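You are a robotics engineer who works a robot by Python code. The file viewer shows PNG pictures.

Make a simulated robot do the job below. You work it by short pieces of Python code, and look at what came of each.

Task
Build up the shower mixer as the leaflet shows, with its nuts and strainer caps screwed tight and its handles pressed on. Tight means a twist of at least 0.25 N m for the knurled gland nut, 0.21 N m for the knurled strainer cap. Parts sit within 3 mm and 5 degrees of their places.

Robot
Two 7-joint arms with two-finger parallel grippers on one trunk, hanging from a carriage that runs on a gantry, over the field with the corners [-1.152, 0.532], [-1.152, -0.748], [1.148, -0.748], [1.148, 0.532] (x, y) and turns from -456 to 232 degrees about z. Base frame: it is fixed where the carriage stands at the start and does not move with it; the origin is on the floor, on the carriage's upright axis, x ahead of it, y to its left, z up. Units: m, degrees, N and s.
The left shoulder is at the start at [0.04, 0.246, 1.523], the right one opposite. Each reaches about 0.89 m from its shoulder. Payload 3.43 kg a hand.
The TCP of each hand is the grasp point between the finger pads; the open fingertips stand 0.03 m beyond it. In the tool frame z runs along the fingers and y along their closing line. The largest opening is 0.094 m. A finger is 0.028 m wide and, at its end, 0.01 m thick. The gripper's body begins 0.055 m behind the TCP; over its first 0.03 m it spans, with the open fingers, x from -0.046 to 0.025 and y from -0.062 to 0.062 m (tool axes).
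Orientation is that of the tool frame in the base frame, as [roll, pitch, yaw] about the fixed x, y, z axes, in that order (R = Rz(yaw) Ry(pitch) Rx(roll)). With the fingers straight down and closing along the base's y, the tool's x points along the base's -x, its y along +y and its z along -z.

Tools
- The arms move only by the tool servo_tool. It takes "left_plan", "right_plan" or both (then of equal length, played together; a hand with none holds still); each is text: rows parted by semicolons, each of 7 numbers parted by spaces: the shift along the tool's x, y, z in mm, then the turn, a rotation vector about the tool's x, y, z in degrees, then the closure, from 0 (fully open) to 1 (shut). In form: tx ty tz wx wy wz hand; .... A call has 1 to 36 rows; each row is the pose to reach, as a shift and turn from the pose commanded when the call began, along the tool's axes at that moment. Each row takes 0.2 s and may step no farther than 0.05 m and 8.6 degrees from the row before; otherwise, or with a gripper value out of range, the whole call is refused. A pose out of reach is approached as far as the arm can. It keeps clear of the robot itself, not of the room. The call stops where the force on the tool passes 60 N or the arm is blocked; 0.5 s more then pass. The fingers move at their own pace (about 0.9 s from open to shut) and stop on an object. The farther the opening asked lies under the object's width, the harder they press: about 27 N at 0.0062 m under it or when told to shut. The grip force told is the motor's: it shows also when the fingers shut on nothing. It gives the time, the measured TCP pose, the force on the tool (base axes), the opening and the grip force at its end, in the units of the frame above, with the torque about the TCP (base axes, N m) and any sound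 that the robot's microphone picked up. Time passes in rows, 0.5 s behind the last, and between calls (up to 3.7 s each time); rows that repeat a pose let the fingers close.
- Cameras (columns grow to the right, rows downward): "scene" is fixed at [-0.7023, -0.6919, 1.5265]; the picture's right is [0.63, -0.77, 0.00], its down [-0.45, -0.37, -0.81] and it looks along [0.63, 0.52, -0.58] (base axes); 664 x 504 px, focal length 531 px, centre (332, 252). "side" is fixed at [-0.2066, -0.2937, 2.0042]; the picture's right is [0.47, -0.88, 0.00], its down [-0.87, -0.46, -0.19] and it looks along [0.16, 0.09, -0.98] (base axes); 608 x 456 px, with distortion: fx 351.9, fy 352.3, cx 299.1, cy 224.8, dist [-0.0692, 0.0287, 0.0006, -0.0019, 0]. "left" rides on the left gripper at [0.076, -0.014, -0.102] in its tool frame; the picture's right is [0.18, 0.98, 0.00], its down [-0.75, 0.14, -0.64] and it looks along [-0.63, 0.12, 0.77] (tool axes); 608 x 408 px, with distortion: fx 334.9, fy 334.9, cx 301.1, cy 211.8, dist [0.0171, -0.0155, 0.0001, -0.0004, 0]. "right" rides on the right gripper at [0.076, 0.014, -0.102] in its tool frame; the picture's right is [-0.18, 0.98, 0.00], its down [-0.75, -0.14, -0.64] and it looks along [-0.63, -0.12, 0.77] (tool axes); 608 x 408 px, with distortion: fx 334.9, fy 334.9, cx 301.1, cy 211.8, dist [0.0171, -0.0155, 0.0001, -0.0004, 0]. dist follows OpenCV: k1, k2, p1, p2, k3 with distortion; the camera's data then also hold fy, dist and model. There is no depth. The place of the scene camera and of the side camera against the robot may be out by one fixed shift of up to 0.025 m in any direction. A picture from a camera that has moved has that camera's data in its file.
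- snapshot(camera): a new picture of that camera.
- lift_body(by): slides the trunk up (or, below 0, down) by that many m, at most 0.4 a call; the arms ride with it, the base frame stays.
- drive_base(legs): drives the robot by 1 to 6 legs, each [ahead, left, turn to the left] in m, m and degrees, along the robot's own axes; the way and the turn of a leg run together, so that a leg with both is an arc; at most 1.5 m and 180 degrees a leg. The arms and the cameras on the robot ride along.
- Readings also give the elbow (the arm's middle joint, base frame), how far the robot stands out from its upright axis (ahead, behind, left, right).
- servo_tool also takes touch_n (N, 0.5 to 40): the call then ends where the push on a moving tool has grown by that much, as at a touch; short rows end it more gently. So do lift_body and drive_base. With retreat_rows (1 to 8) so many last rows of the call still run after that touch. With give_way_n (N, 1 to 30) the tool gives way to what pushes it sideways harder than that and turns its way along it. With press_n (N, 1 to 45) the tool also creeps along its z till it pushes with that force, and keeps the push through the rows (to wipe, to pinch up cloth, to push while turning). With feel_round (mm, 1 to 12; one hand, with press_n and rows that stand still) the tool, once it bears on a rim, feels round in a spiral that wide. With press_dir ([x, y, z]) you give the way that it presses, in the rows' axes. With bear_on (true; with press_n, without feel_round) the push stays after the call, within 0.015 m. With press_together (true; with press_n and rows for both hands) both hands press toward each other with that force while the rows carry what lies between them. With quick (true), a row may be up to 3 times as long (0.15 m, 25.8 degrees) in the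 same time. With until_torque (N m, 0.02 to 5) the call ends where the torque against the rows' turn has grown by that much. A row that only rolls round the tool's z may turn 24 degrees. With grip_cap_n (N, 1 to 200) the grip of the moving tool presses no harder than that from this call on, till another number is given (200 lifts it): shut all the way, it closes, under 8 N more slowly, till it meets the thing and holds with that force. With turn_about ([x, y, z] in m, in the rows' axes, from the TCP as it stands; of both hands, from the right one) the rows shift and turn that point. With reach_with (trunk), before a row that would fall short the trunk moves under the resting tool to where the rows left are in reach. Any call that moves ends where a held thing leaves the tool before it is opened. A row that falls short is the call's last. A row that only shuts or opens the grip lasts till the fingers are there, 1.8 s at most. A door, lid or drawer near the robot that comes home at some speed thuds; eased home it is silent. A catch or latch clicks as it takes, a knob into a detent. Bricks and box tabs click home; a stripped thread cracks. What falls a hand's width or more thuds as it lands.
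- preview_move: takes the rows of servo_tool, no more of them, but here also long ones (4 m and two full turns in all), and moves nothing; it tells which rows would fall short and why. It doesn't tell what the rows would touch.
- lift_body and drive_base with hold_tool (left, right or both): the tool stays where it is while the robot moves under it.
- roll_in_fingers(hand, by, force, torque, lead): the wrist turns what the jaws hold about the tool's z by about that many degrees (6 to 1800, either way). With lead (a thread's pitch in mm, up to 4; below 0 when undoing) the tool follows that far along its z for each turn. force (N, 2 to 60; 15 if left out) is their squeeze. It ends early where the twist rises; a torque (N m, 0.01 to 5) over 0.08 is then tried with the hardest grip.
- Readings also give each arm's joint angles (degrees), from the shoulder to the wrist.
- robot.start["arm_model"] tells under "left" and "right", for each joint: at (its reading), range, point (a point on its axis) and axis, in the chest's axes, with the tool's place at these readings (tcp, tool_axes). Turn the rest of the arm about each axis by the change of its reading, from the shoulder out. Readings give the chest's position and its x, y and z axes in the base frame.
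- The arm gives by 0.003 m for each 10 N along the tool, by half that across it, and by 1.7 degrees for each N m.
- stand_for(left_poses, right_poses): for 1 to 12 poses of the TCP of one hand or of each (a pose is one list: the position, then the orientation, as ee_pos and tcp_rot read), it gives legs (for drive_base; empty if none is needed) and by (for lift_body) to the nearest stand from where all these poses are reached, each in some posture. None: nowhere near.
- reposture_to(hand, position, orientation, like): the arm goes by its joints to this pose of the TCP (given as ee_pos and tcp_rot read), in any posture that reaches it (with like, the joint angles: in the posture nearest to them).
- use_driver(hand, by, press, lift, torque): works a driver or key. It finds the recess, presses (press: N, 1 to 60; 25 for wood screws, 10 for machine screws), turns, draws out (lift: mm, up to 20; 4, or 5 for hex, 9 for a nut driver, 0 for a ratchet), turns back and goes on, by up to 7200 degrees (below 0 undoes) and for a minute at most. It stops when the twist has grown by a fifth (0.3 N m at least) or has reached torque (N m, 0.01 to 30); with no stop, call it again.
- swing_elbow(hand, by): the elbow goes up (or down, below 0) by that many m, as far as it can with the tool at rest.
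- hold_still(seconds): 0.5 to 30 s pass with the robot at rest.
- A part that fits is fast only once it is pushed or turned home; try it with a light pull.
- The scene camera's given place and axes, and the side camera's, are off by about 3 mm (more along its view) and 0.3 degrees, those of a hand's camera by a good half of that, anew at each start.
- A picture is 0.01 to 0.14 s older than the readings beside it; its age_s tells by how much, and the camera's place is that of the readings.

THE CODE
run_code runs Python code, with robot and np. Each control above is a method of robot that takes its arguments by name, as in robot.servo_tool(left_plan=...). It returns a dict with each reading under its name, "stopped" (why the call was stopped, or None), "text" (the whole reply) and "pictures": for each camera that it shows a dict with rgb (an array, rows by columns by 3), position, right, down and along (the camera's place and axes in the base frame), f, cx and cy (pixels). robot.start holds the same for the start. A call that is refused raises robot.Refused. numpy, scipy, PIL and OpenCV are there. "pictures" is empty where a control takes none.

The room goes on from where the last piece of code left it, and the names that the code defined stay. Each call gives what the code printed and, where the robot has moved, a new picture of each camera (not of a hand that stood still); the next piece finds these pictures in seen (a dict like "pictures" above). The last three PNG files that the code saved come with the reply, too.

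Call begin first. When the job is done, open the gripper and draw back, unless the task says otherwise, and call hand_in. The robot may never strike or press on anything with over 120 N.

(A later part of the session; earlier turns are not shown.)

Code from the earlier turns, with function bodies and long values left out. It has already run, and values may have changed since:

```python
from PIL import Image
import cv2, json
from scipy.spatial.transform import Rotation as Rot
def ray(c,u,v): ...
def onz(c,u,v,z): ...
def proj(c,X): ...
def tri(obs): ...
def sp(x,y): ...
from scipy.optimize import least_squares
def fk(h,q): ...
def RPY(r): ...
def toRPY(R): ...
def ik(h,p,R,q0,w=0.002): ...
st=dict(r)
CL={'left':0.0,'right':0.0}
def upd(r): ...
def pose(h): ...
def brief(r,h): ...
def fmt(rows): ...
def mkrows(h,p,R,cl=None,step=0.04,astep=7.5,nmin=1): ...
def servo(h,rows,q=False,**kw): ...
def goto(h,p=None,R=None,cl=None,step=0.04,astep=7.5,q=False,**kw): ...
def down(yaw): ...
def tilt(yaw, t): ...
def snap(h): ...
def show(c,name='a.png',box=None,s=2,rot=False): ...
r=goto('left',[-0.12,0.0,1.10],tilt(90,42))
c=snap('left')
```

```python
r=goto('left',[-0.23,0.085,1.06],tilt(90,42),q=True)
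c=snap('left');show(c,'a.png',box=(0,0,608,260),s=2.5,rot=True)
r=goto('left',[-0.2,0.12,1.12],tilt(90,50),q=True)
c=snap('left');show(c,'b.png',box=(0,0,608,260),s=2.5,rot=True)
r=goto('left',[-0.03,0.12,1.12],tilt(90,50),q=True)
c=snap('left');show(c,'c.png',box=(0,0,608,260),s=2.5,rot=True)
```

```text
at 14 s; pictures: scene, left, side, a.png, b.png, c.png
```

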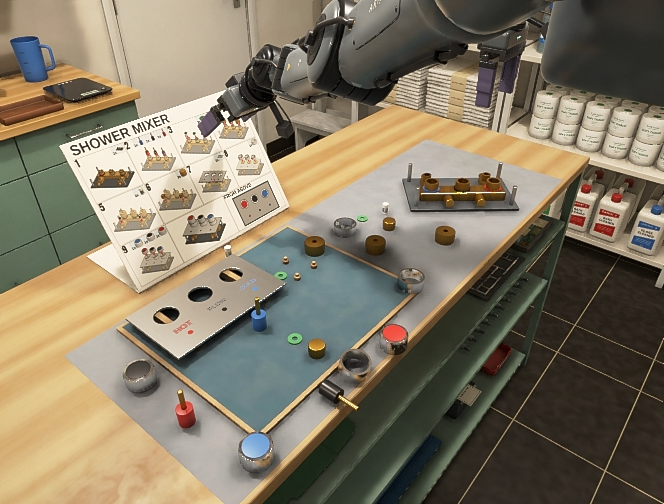

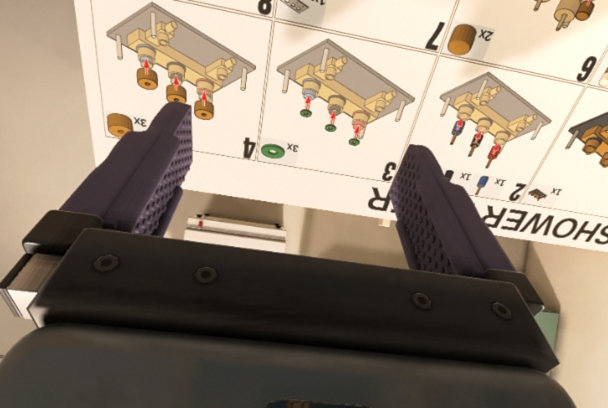

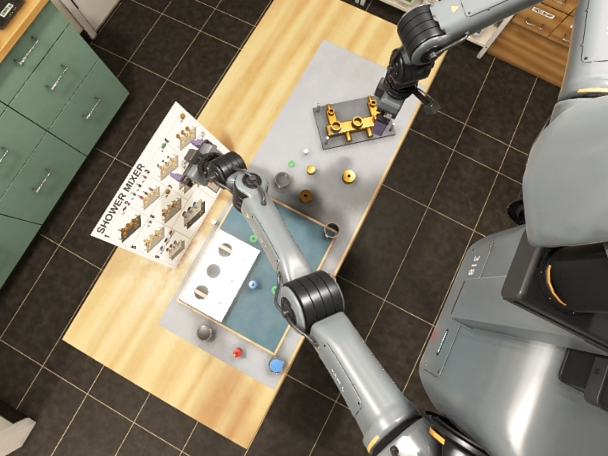

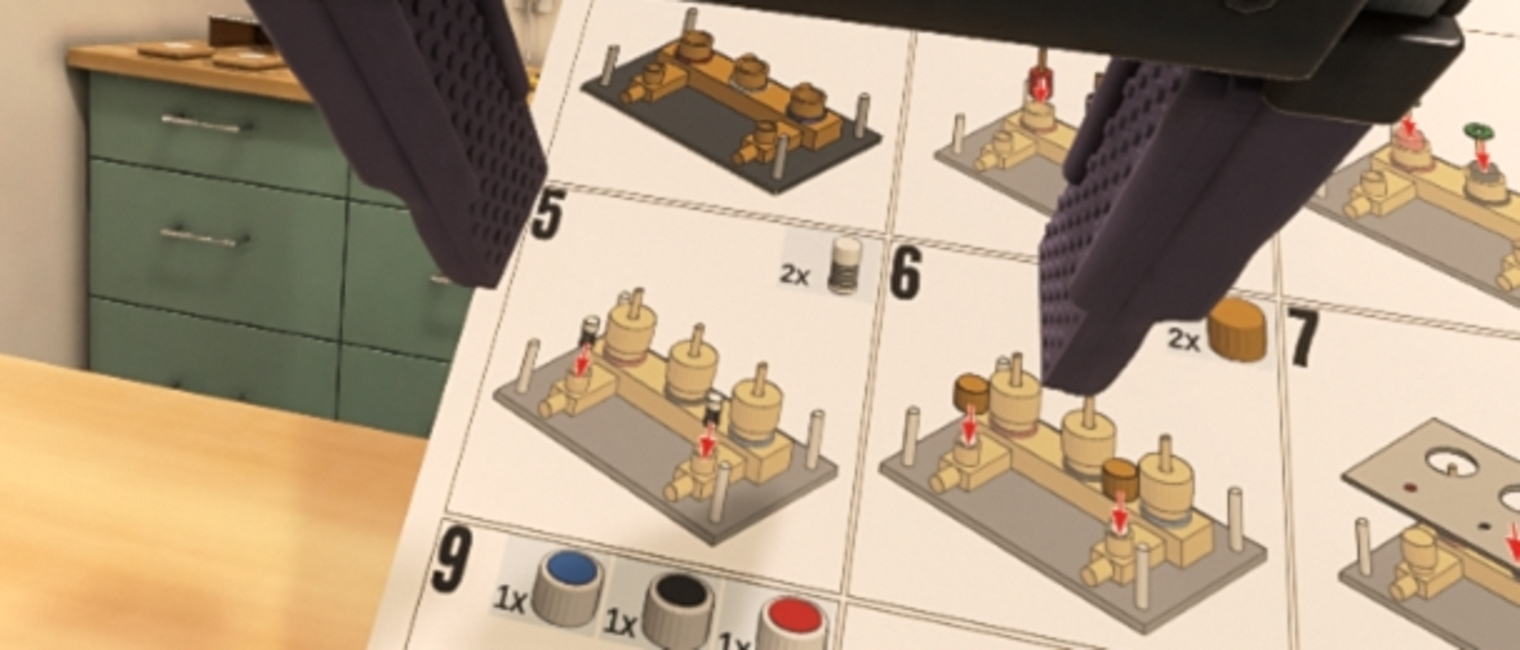

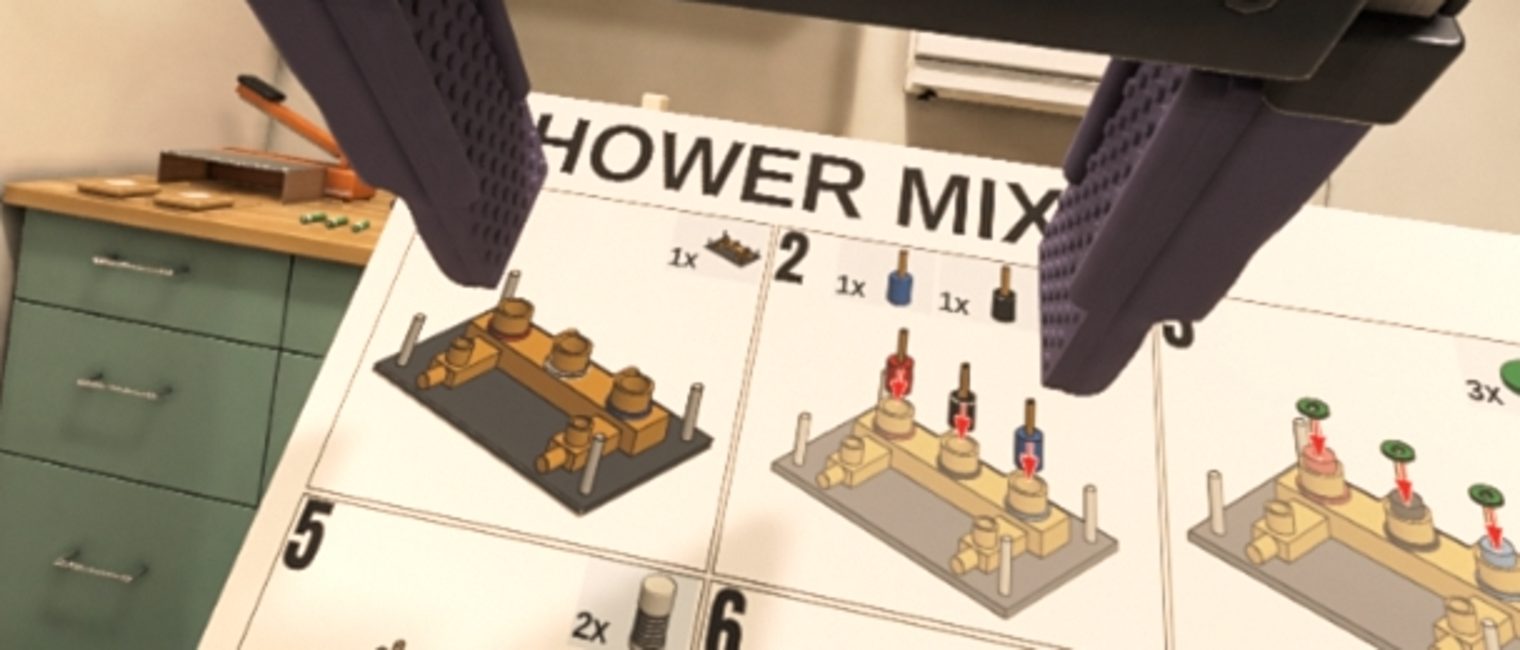

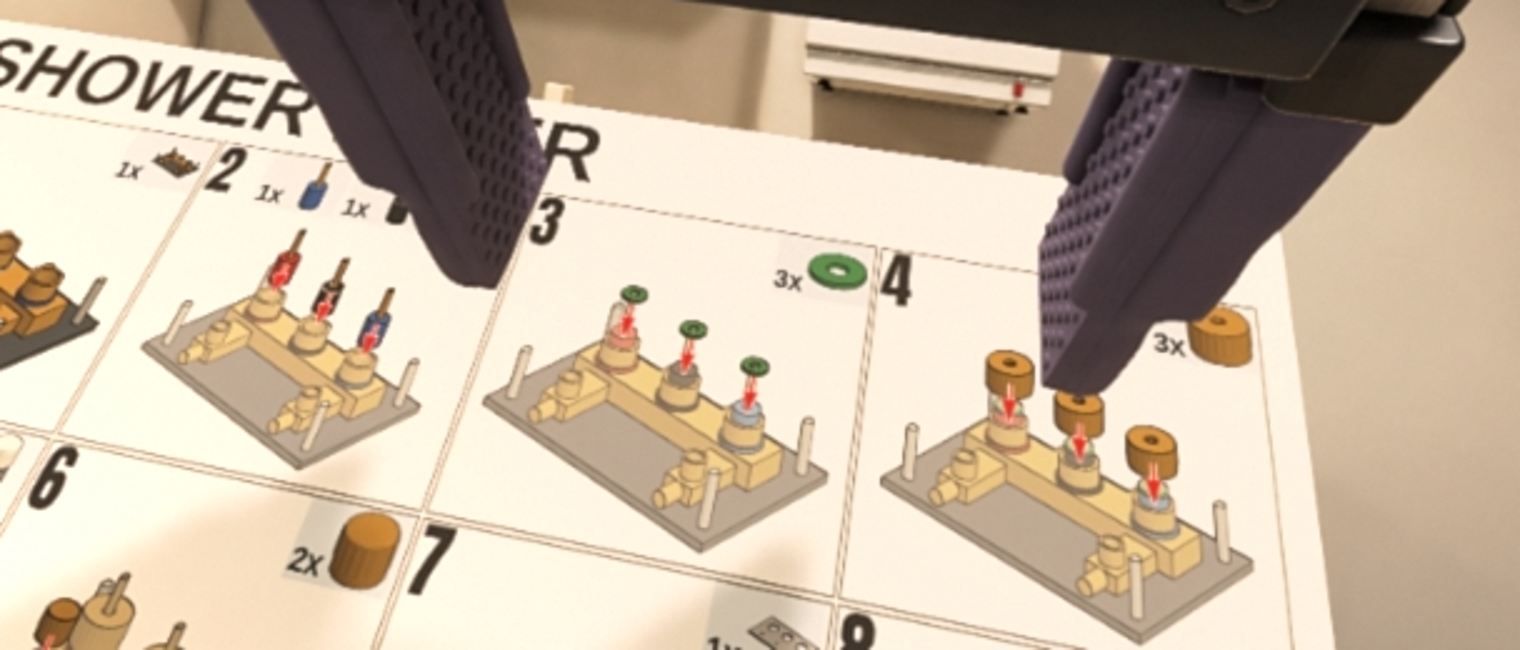

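```python
r=goto('left',[-0.02,0.075,1.04],tilt(90,35),q=True)
c=snap('left');show(c,'a.png',box=(0,0,608,260),s=2.5,rot=True)
r=goto('left',[-0.05,0.04,0.99],tilt(90,28),q=True)
c=snap('left');show(c,'b.png',box=(0,0,608,260),s=2.5,rot=True)
r=goto('left',[-0.2,0.04,0.99],tilt(90,28))
c=snap('left');show(c,'c.png',box=(0,0,608,260),s=2.5,rot=True)
```

```text
left pos [-0.2003  0.0394  0.9895] rot [-179.9, 28.0, -90.0] F [0.1, 0.3, 0.3] M [0.04, 0.01, 0.02] gap 0.0942 g 0.2 q [ 37   3 -37  48 -13 -52  45]
  >> left joints allow a turn about the tool's z of: [330.0, -120.0]
at 18 s; pictures: scene, left, side, a.png, b.png, c.png
```

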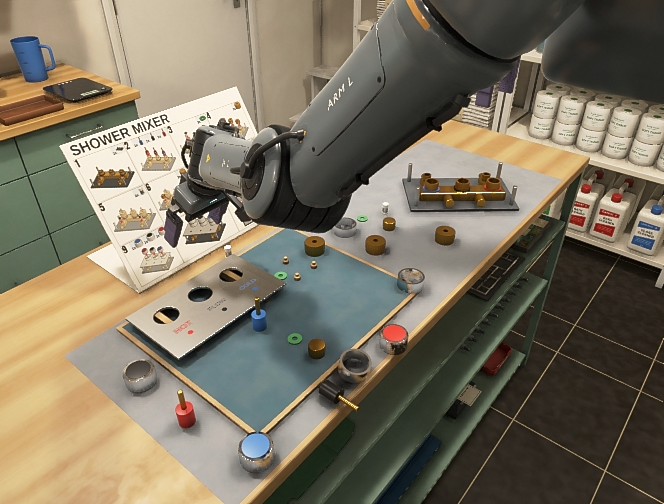

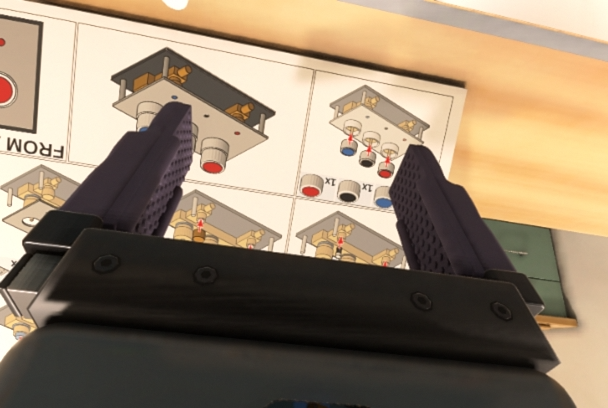

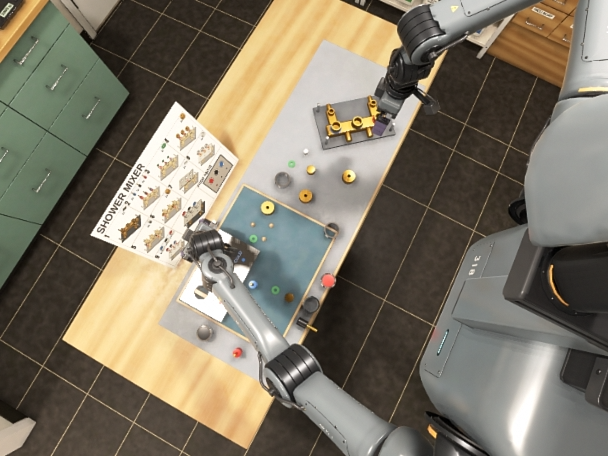

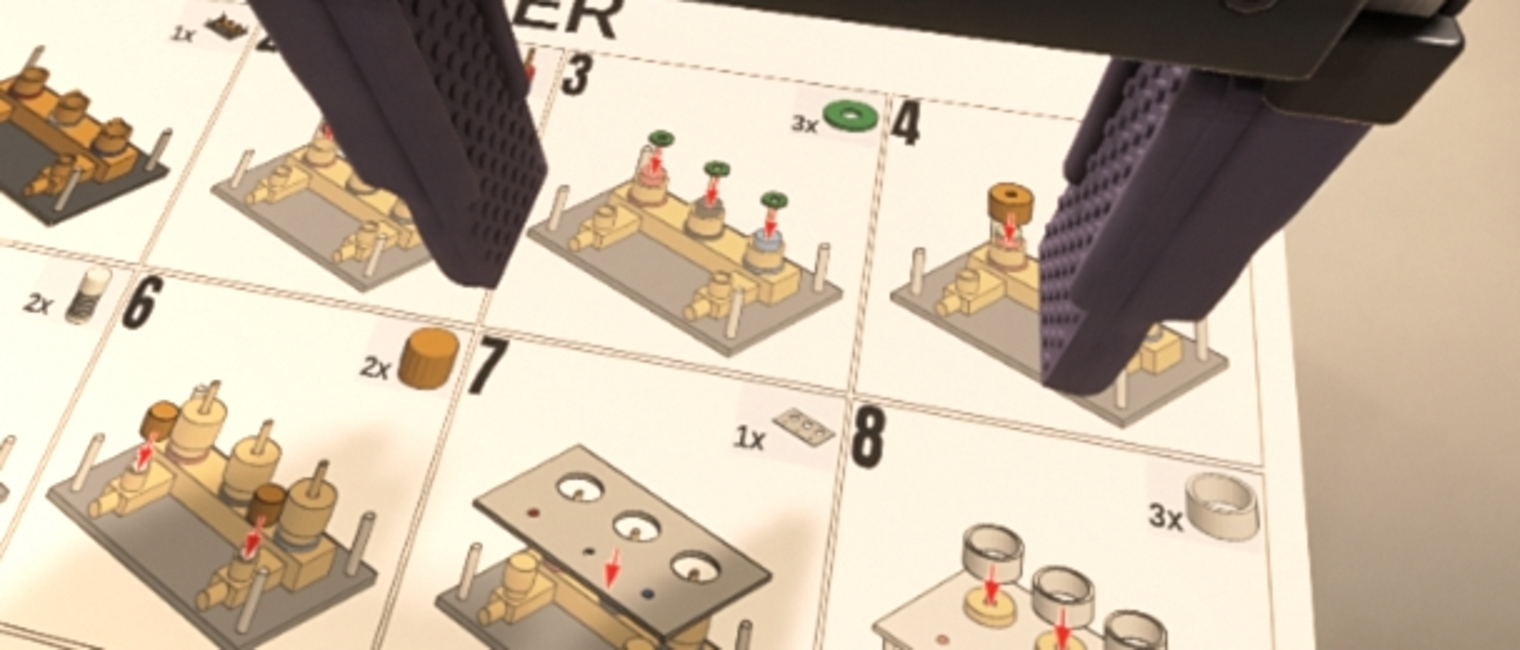

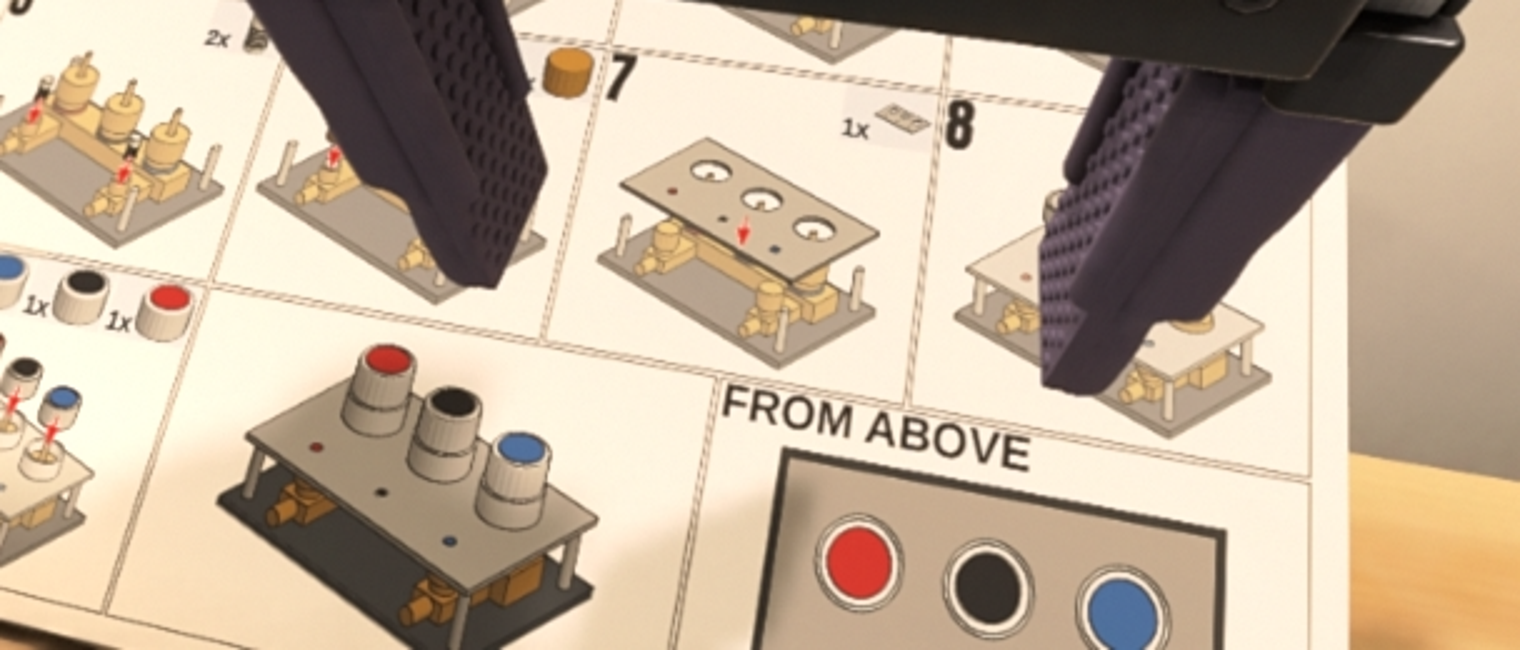

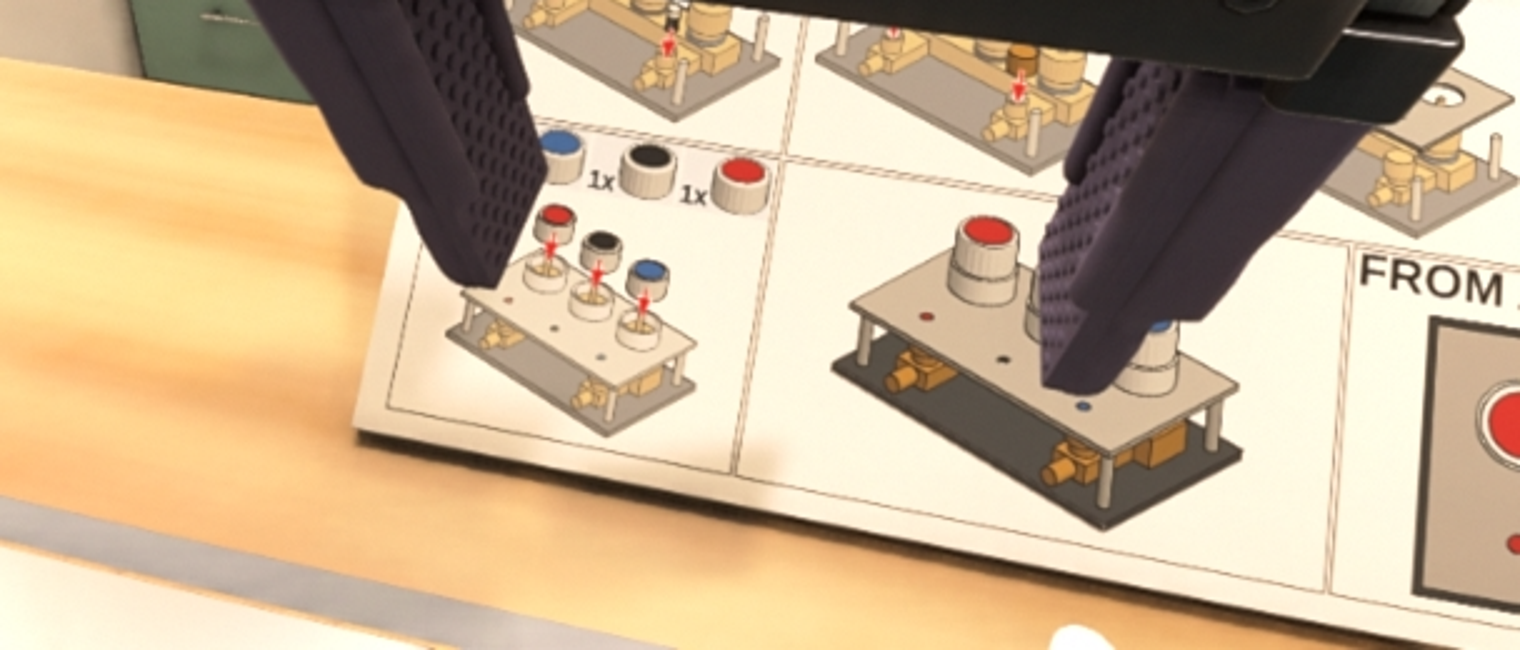

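```python
r=goto('left',[-0.25,-0.08,1.05],down(90),q=True)
r=goto('left',[-0.40,-0.16,0.99],down(90))
c=L1=snap('left');show(c,'a.png',box=(0,0,608,260),s=2.5,rot=True)
r=goto('left',[-0.40,-0.30,1.0],down(90))
c=L2=snap('left');show(c,'b.png',box=(0,0,608,260),s=2.5,rot=True)
r=goto('left',[-0.25,-0.35,0.98],down(90))
c=L3=snap('left');show(c,'c.png',box=(0,0,608,260),s=2.5,rot=True)
```

```text
left pos [-0.4001 -0.1627  0.9908] rot [179.9, 0.0, -90.1] F [0.3, -0.3, 0.6] M [-0.02, 0.02, 0.0] gap 0.0942 g 0.1 q [ 10   0  17  83 -48 -94  30]
  >> left joints allow a turn about the tool's z of: [230.0, -250.0]
left pos [-0.4004 -0.2938  0.9995] rot [-179.9, -0.3, -89.7] F [-0.7, 0.3, 0.4] M [-0.04, -0.03, -0.04] gap 0.0942 g 0.1 q [ -8 -14  31 108 -59 -99  26]
  >> left joints allow a turn about the tool's z of: [20.0, -230.0]
left pos [-0.2501 -0.355   0.9782] rot [179.8, -0.1, -90.0] F [0.5, 0.5, 0.4] M [-0.01, -0.01, -0.01] gap 0.0942 g 0.1 q [-21   2  -7 112 -53 -91  59]
  >> left joints allow a turn about the tool's z of: [250.0, -200.0]
at 23 s; pictures: scene, left, side, a.png, b.png, c.png
```

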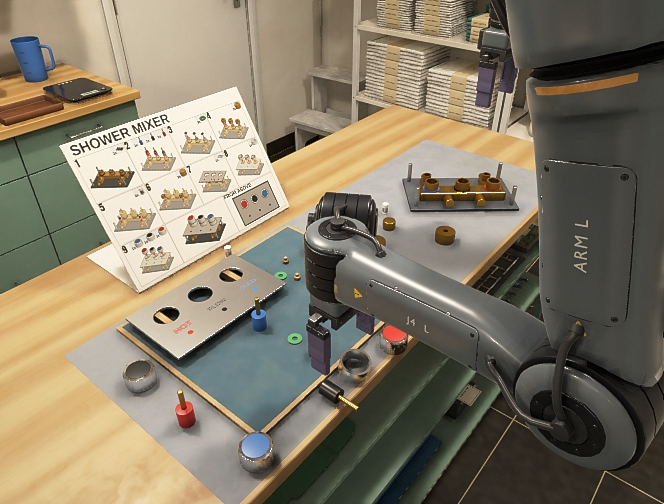

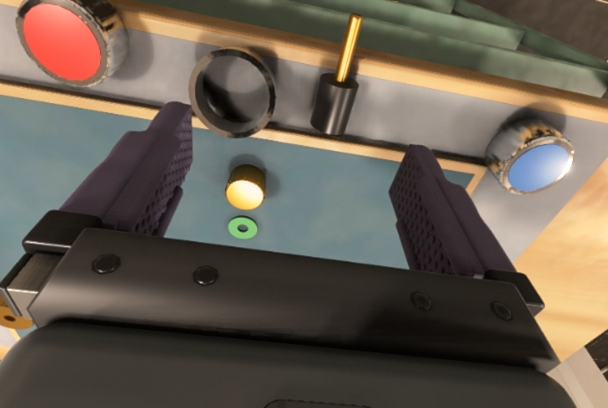

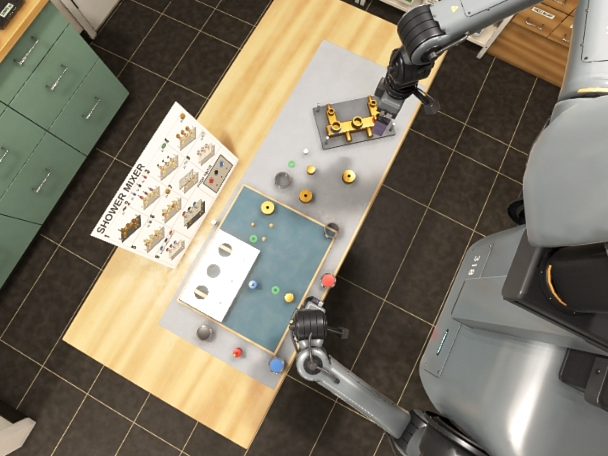

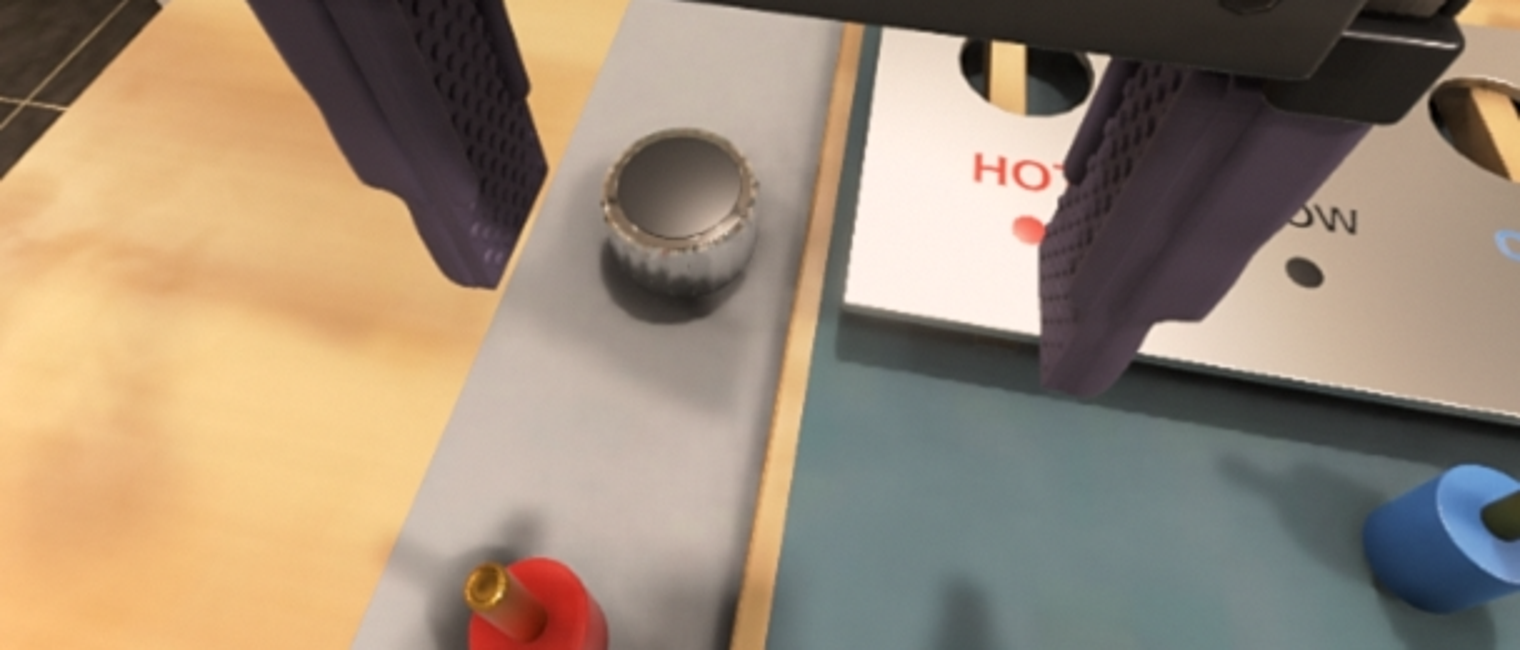

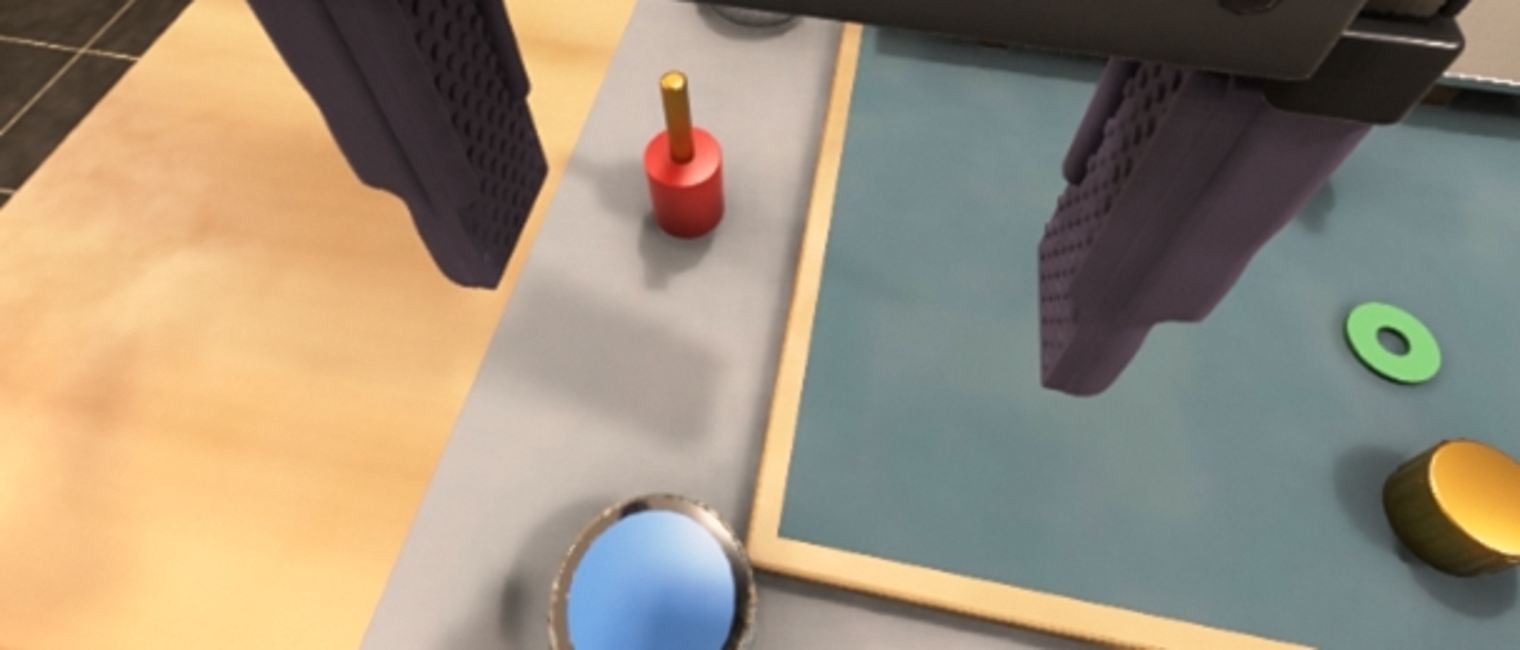

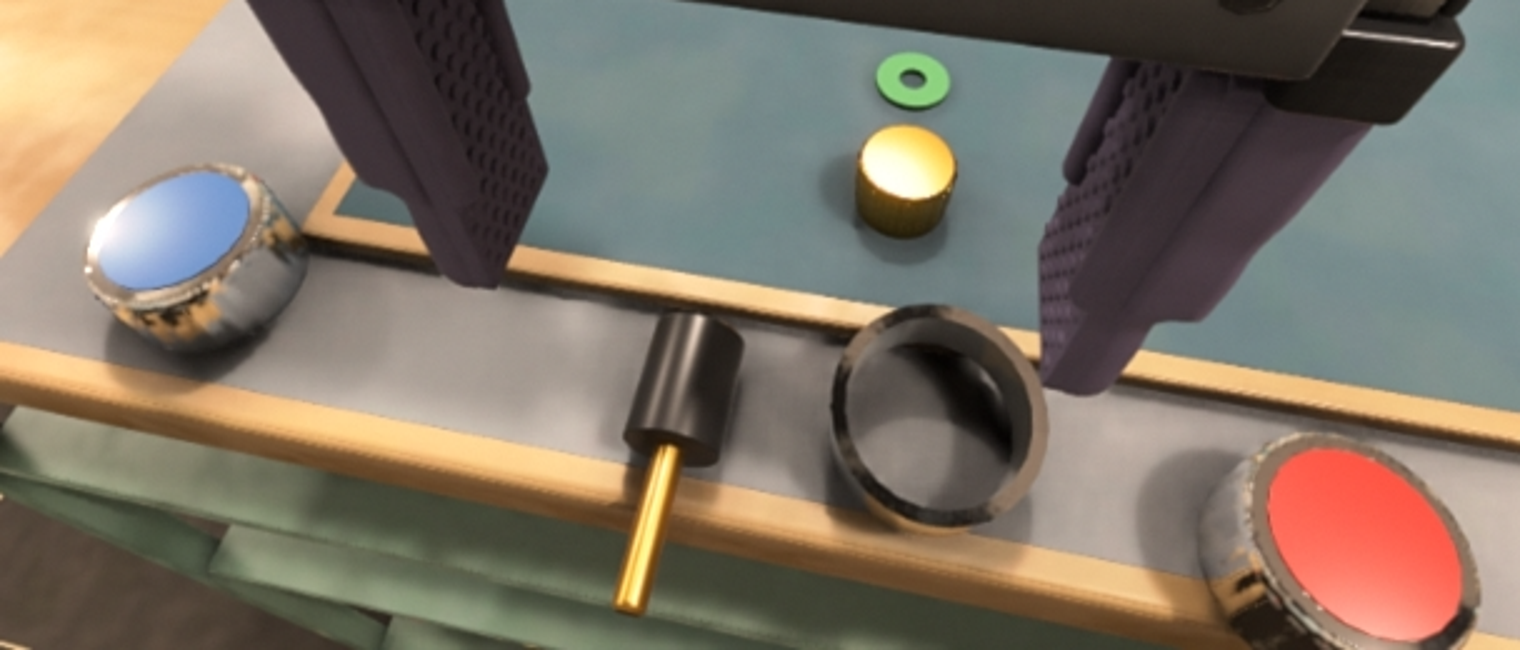

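```python
def look(h,X,yaw,hz,fw=0.0,lat=0.0,t=0,q=True):
    # put TCP hz above X, fw behind it (along the viewing direction)
    a=np.radians(yaw);f=np.array([np.cos(a),np.sin(a),0]);l=np.array([-f[1],f[0],0])
    p=np.array(X,float)-f*fw+l*lat+[0,0,hz]
    r=goto(h,p,tilt(yaw,t),q=q)
    if r.get('stopped'): raise RuntimeError('stopped')
    return shot(h)
def shot(h):
    r=robot.snapshot(camera=h);c=dict(r['pictures'][h])
    if h+'_ee_pos' in r: upd(r)
    c['tp'],c['tR']=pose(h);c['h']=h
    return c
W1=np.array([-0.2373,-0.2268,0.876])
CAL=[]
goto('left',[-0.24,-0.25,1.0],down(90),q=True)
for yaw,hz,fw,lat in [(90,.11,0.0,0),(90,.11,.06,0.0),(45,.11,0.0,0.03),(0,.11,0.02,0),(-45,.12,0.0,-0.03),(-70,.11,.04,0),(0,.16,0.0,0),(90,.16,0.03,0.0),(135,.11,0.0,-.03),(180,.11,0.03,0),(225,.12,0.0,0.02),(180,.16,0,0),(90,.11,-0.01,0.04)]:
    c=look('left',W1,yaw,hz,fw,lat);CAL.append(c)
    print(yaw,proj(c,W1),np.round(st['left_joint angles']),st['left_tcp_rot'],st['left_elbow'])
print(robot.snapshot(camera='left').keys())
def sheet(cs,X,name='a.png',half=45,s=3,ncol=5,draw=None):
    ims=[]
    for c in cs:
        u,v=proj(c,X);u=int(u);v=int(v)
        im=Image.fromarray(c['rgb']).crop((u-half,v-half,u+half,v+half)).resize((2*half*s,2*half*s),Image.BICUBIC)
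        ims.append(np.array(im))
    while len(ims)%ncol: ims.append(ims[0]*0)
    Image.fromarray(np.vstack([np.hstack(ims[i:i+ncol]) for i in range(0,len(ims),ncol)])).save(name)
sheet(CAL,W1)
```

```text
90 [301.2782  93.5253] [ -0.  -4.  -4.  94. -51. -95.  54.] [-180.0, -0.2, -89.9] [-0.3152, -0.5561, 1.1815]
90 [292.2251 167.7561] [-10.  -3.  -5. 103. -52. -94.  56.] [-179.6, 0.4, -90.1] [-0.3214, -0.6132, 1.1862]
45 [253.0188  78.8637] [  6.  -5.   3.  87. -68. -96.  19.] [-180.0, -0.2, -135.4] [-0.3151, -0.523, 1.1917]
0 [293.2748 124.6359] [  2.  -5.   3.  91. -68. -96. -25.] [179.7, -0.2, 179.9] [-0.3141, -0.5453, 1.1883]
-45 [345.1414  91.4268] [ -3.  -9.   5.  97. -67. -99. -74.] [-179.9, -0.1, 135.4] [-0.2926, -0.5693, 1.1898]
-70 [288.5872 144.9144] [  9.  -4.   1.  82. -68. -95. -94.] [179.8, 0.4, 109.9] [-0.3162, -0.5014, 1.1942]
0 [301.1549  64.2917] [  -3.   -9.   -2.  103.  -41. -103.  -49.] [179.8, 0.2, -179.7] [-0.291, -0.5677, 1.1892]
90 [311.1681  86.1094] [   0.   10.  -33.  106.   39. -103.  -39.] [179.7, 0.0, -123.9] [-0.3846, -0.5572, 1.187]
135 [310.2618  86.0268] [   0.   10.  -33.  106.   39. -103.  -38.] [179.6, 0.1, -123.3] [-0.3866, -0.5594, 1.1849]
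180 [309.9784  85.9617] [   0.   10.  -33.  106.   39. -103.  -38.] [179.6, 0.1, -123.3] [-0.3866, -0.5594, 1.1849]
225 [309.8669  86.0129] [   0.   10.  -33.  106.   39. -103.  -38.] [179.6, 0.1, -123.3] [-0.3866, -0.5594, 1.1849]
180 [309.8672  86.0461] [   0.   10.  -33.  106.   39. -103.  -38.] [179.6, 0.1, -123.3] [-0.3866, -0.5594, 1.1849]
90 [237.8368  61.904 ] [  1.   4. -23.  94.  48. -95. -26.] [-179.9, -0.4, -90.1] [-0.35, -0.5502, 1.1831]
dict_keys(['stopped', 'text', 'taken', 'pictures'])
at 40 s; pictures: scene, left, side, a.png
```

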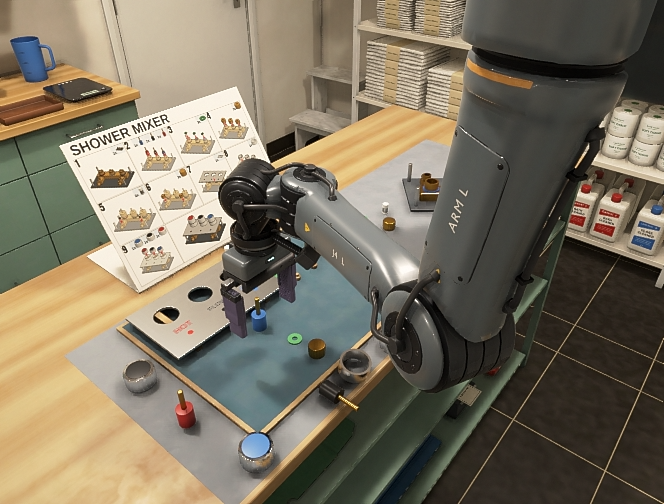

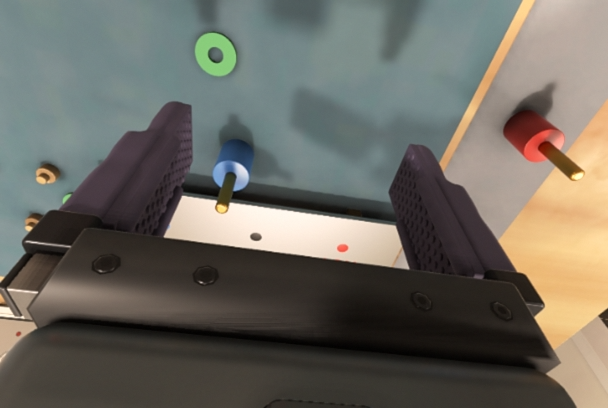

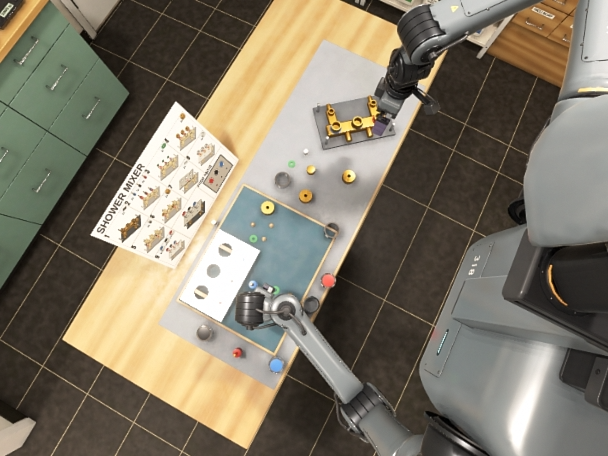

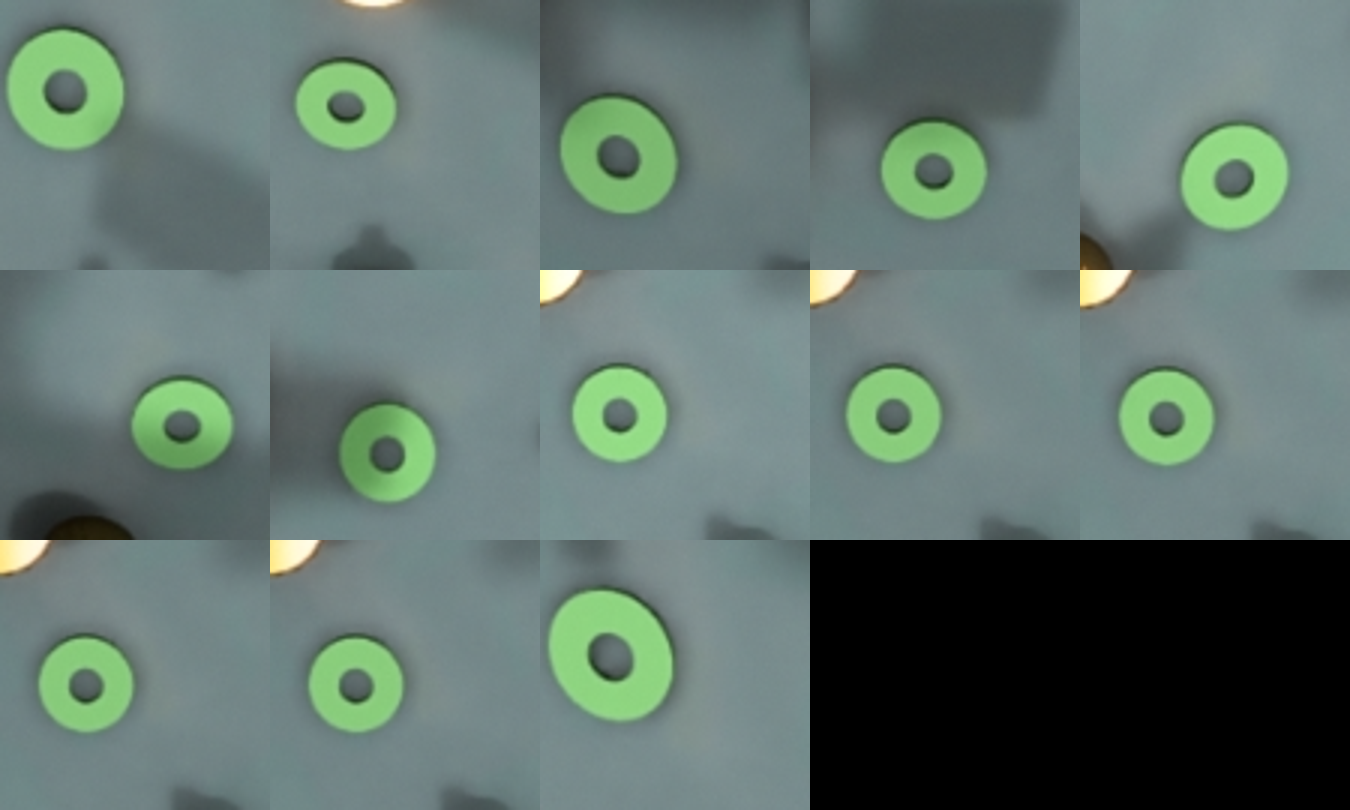

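```python
from scipy import ndimage as ndi
def contour_level(img,seed,level,up=4,half=45):
    u,v=int(seed[0]),int(seed[1]);x0=max(u-half,0);y0=max(v-half,0)
    sub=img[y0:v+half,x0:u+half].astype(np.float32)
    big=cv2.resize(sub,None,fx=up,fy=up,interpolation=cv2.INTER_CUBIC)
    m=(big>level).astype(np.uint8)
    cs,hi=cv2.findContours(m,cv2.RETR_CCOMP,cv2.CHAIN_APPROX_NONE)
    cs=sorted(cs,key=cv2.contourArea,reverse=True)
    return [(k[:,0,:]+0.5)/up-0.5+[x0,y0] for k in cs]
def green(c):
    a=c['rgb'].astype(np.float32); return a[...,1]-a[...,2]
def rays(c,uv):
    K=np.array([[c['f'],0,c['cx']],[0,c.get('fy',c['f']),c['cy']],[0,0,1.]])
    p=cv2.undistortPoints(np.array(uv,float).reshape(-1,1,2),K,np.array(c.get('dist',np.zeros(5)),float))[:,0]
    return np.c_[p,np.ones(len(p))]@np.array([c['right'],c['down'],c['along']])
def onzs(c,uv,z):
    r=rays(c,uv);o=np.array(c['position']);return o+r*((z-o[2])/r[:,2])[:,None]
def circfit(Pts):
    A=np.c_[2*Pts[:,:2],np.ones(len(Pts))];s=np.linalg.lstsq(A,(Pts[:,:2]**2).sum(1),rcond=None)[0]
    return s[:2],np.sqrt(s[2]+s[0]**2+s[1]**2)
def washer_px(c,X,z):
    g=green(c);sd=proj(c,X);u,v=sd.astype(int)
    sub=g[max(v-45,0):v+45,max(u-45,0):u+45]
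    a=c['rgb'].astype(np.float32)
    gg=np.minimum(a[...,1]-a[...,2],a[...,1]-a[...,0])
    top=np.percentile(gg[max(v-45,0):v+45,max(u-45,0):u+45],96)
    k=contour_level(gg,sd,top*0.55)[0]
    ce,rad=circfit(onzs(c,k,z))
    return proj(c,[*ce,z]),ce,rad
def corr(c,x):
    # x: camera shift (mm, tool axes) and turn (deg, tool axes)
    d=dict(c);R=c['tR'];Q=R@Rot.from_rotvec(np.radians(x[3:6])).as_matrix()@R.T
    d['position']=np.array(c['position'])+R@np.array(x[:3])/1000
    for k in('right','down','along'): d[k]=Q@np.array(c[k])
    return d
use=[0,1,2,3,4,5,6,7,12]
obs=[]
for i in use:
    px,ce,rad=washer_px(CAL[i],W1,0.876);obs.append(px);print(i,px,ce,rad,CAL[i]['tR'].T@(CAL[i]['position']-CAL[i]['tp']))
def res(x):
    return np.r_[np.concatenate([proj(corr(CAL[i],x[3:]),x[:3])-o for i,o in zip(use,obs)]),x[3:6]/1.5*0.5,x[6:9]/0.17*0.5]
s=least_squares(res,np.r_[W1,np.zeros(6)],x_scale=[.001]*3+[1]*3+[.1]*3);print(s.x,s.fun[:-6].reshape(-1,2))
```

```text
0 [277.424   78.0829] [-0.2209 -0.2335] 0.012105568042203049 [ 0.0771 -0.0165 -0.1033]
1 [271.8608 157.1786] [-0.2212 -0.233 ] 0.012153998065385238 [ 0.0755 -0.0157 -0.1024]
2 [233.8754  84.9625] [-0.2249 -0.2308] 0.012164881733049174 [ 0.078  -0.0135 -0.1033]
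3 [288.8758 135.6977] [-0.2287 -0.2284] 0.012119167954553211 [ 0.077  -0.0143 -0.1034]
4 [350.9111 105.0439] [-0.2269 -0.2281] 0.01222518994987189 [ 0.0764 -0.0131 -0.1032]
5 [303.2707 150.19  ] [-0.226  -0.2252] 0.012236168648704006 [ 0.0761 -0.0144 -0.103 ]
6 [294.9258  79.9519] [-0.2252 -0.2293] 0.012172328543089951 [ 0.074  -0.013  -0.1016]
7 [292.1184  88.9349] [-0.2228 -0.2307] 0.012241635403744514 [ 0.0762 -0.0141 -0.1031]
12 [215.3238  54.6921] [-0.2239 -0.2284] 0.01209478126951938 [ 0.0751 -0.0156 -0.102 ]
[-0.2225 -0.2281  0.8653  0.2158  1.13   -0.2518 -0.034   0.1586  0.2286] [[ 0.6044  4.3124]
 [ 0.849  -0.7828]
 [ 1.1368  0.9464]
 [-1.9242  1.6147]
 [-0.3199 -0.4031]
 [ 0.7322 -1.4442]
 [-0.316  -0.0116]
 [-0.1142 -0.8616]
 [-0.5737 -3.4577]]
at 40 s; pictures: none, as the robot has not moved
```

```python
r=robot.lift_body(by=0.09);upd(r);brief(r,'left')
r=goto('left',[-0.2225,-0.25,0.98],down(70))
print(r['pictures'].keys())
def rep(c):
    px,ce,rad=washer_px(c,[-0.2225,-0.2281,0.87],0.868);print(c['position'],c['along'],c['age_s'],px,ce,rad)
if 'left' in r['pictures']: rep(r['pictures']['left'])
for i in range(3): rep(snap('left'))
for i in range(3):
    r=robot.hold_still(seconds=0.7);upd(r);brief(r,'left');rep(snap('left'))
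print(r['text'])
```

```text
left pos [-0.278  -0.2173  1.075 ] rot [179.9, -0.2, -90.2] F [0.1, 0.1, 0.7] M [-0.01, -0.04, 0.02] gap 0.0942 g 0.1 q [  2   4 -24  93  51 -95 -28]
left pos [-0.2206 -0.2496  0.9824] rot [179.9, 0.0, -109.8] F [0.2, -0.2, -0.5] M [-0.02, 0.01, 0.03] gap 0.0942 g 0.1 q [ -4  -7 -18  80  36 -76 -38]
  >> left joints allow a turn about the tool's z of: [320.0, -20.0]
dict_keys([])
[-0.2327 -0.3276  1.0856] [ 0.1009  0.6353 -0.7656] 0.112 [308.0347 120.5939] [-0.2219 -0.2274] 0.012665485368273366
[-0.2327 -0.3276  1.0856] [ 0.1009  0.6353 -0.7656] 0.112 [308.0166 120.5953] [-0.2219 -0.2274] 0.012668783063766741
[-0.2327 -0.3276  1.0856] [ 0.1009  0.6353 -0.7656] 0.112 [308.0292 120.6045] [-0.2219 -0.2274] 0.012664274854924523
left pos [-0.2209 -0.2496  0.9828] rot [179.9, 0.0, -109.6] F [0.3, 0.3, -0.1] M [-0.02, -0.02, 0.0] gap 0.0942 g 0.0 q [ -4  -7 -18  80  36 -76 -38]
[-0.2328 -0.3278  1.0859] [ 0.0999  0.636  -0.7652] 0.114 [306.9742 118.9315] [-0.2215 -0.2286] 0.012588128019796481
left pos [-0.2209 -0.2496  0.9829] rot [179.9, 0.0, -109.6] F [0.4, -0.5, 0.1] M [-0.01, 0.02, -0.02] gap 0.0942 g 0.1 q [ -4  -7 -18  80  36 -76 -38]
[-0.2328 -0.3277  1.086 ] [ 0.0999  0.636  -0.7652] 0.115 [307.0195 118.7744] [-0.2216 -0.2286] 0.012595239322251244
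left pos [-0.2209 -0.2495  0.9829] rot [179.9, 0.0, -109.6] F [0.1, -0.9, 0.4] M [-0.02, 0.02, -0.02] gap 0.0942 g 0.1 q [ -4  -7 -18  80  36 -76 -38]
[-0.2328 -0.3277  1.086 ] [ 0.0999  0.636  -0.7652] 0.117 [306.9411 118.7462] [-0.2215 -0.2286] 0.012598188399060132
time: 45.1
left_ee_pos: [-0.2209, -0.2495, 0.9829]
left_tcp_rot: [179.9, 0.0, -109.6]
left_wrist_force: [0.1, -0.9, 0.4]
left_mean force: [0.23, -0.24, -0.1]
left_moment: [-0.02, 0.02, -0.02]
left_finger_gap: 0.0942
left_gripper_force: 0.1
left_joint angles: [-4.0, -7.3, -18.4, 80.2, 36.5, -76.0, -38.1]
left_elbow: [-0.2894, -0.5784, 1.2786]
right_ee_pos: [0.3067, -0.2875, 1.2776]
right_tcp_rot: [-180.0, 0.0, -89.2]
right_wrist_force: [-0.1, 0.3, 0.0]
right_mean force: [-0.19, 0.2, -0.15]
right_moment: [0.01, 0.01, -0.01]
right_finger_gap: 0.0941
right_gripper_force: 0.0
right_joint angles: [-38.7, 109.0, 14.3, 125.9, -60.5, -2.5, 134.0]
right_elbow: [0.4655, -0.4765, 1.6882]
trunk travel left (down, up): [-0.766, 0.015]
robot x, y, heading: [-0.0929, -0.6225, 90.9]
stands out: [0.422, 0.094, 0.31, 0.646]
chest position: [-0.0956, -0.6221, 1.6139]
chest axes: [[-0.0138, 0.9999, 0.0], [-0.9999, -0.0138, 0.0], [0.0, 0.0, 1.0]]
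at 45 s; pictures: scene, right, left, side
```

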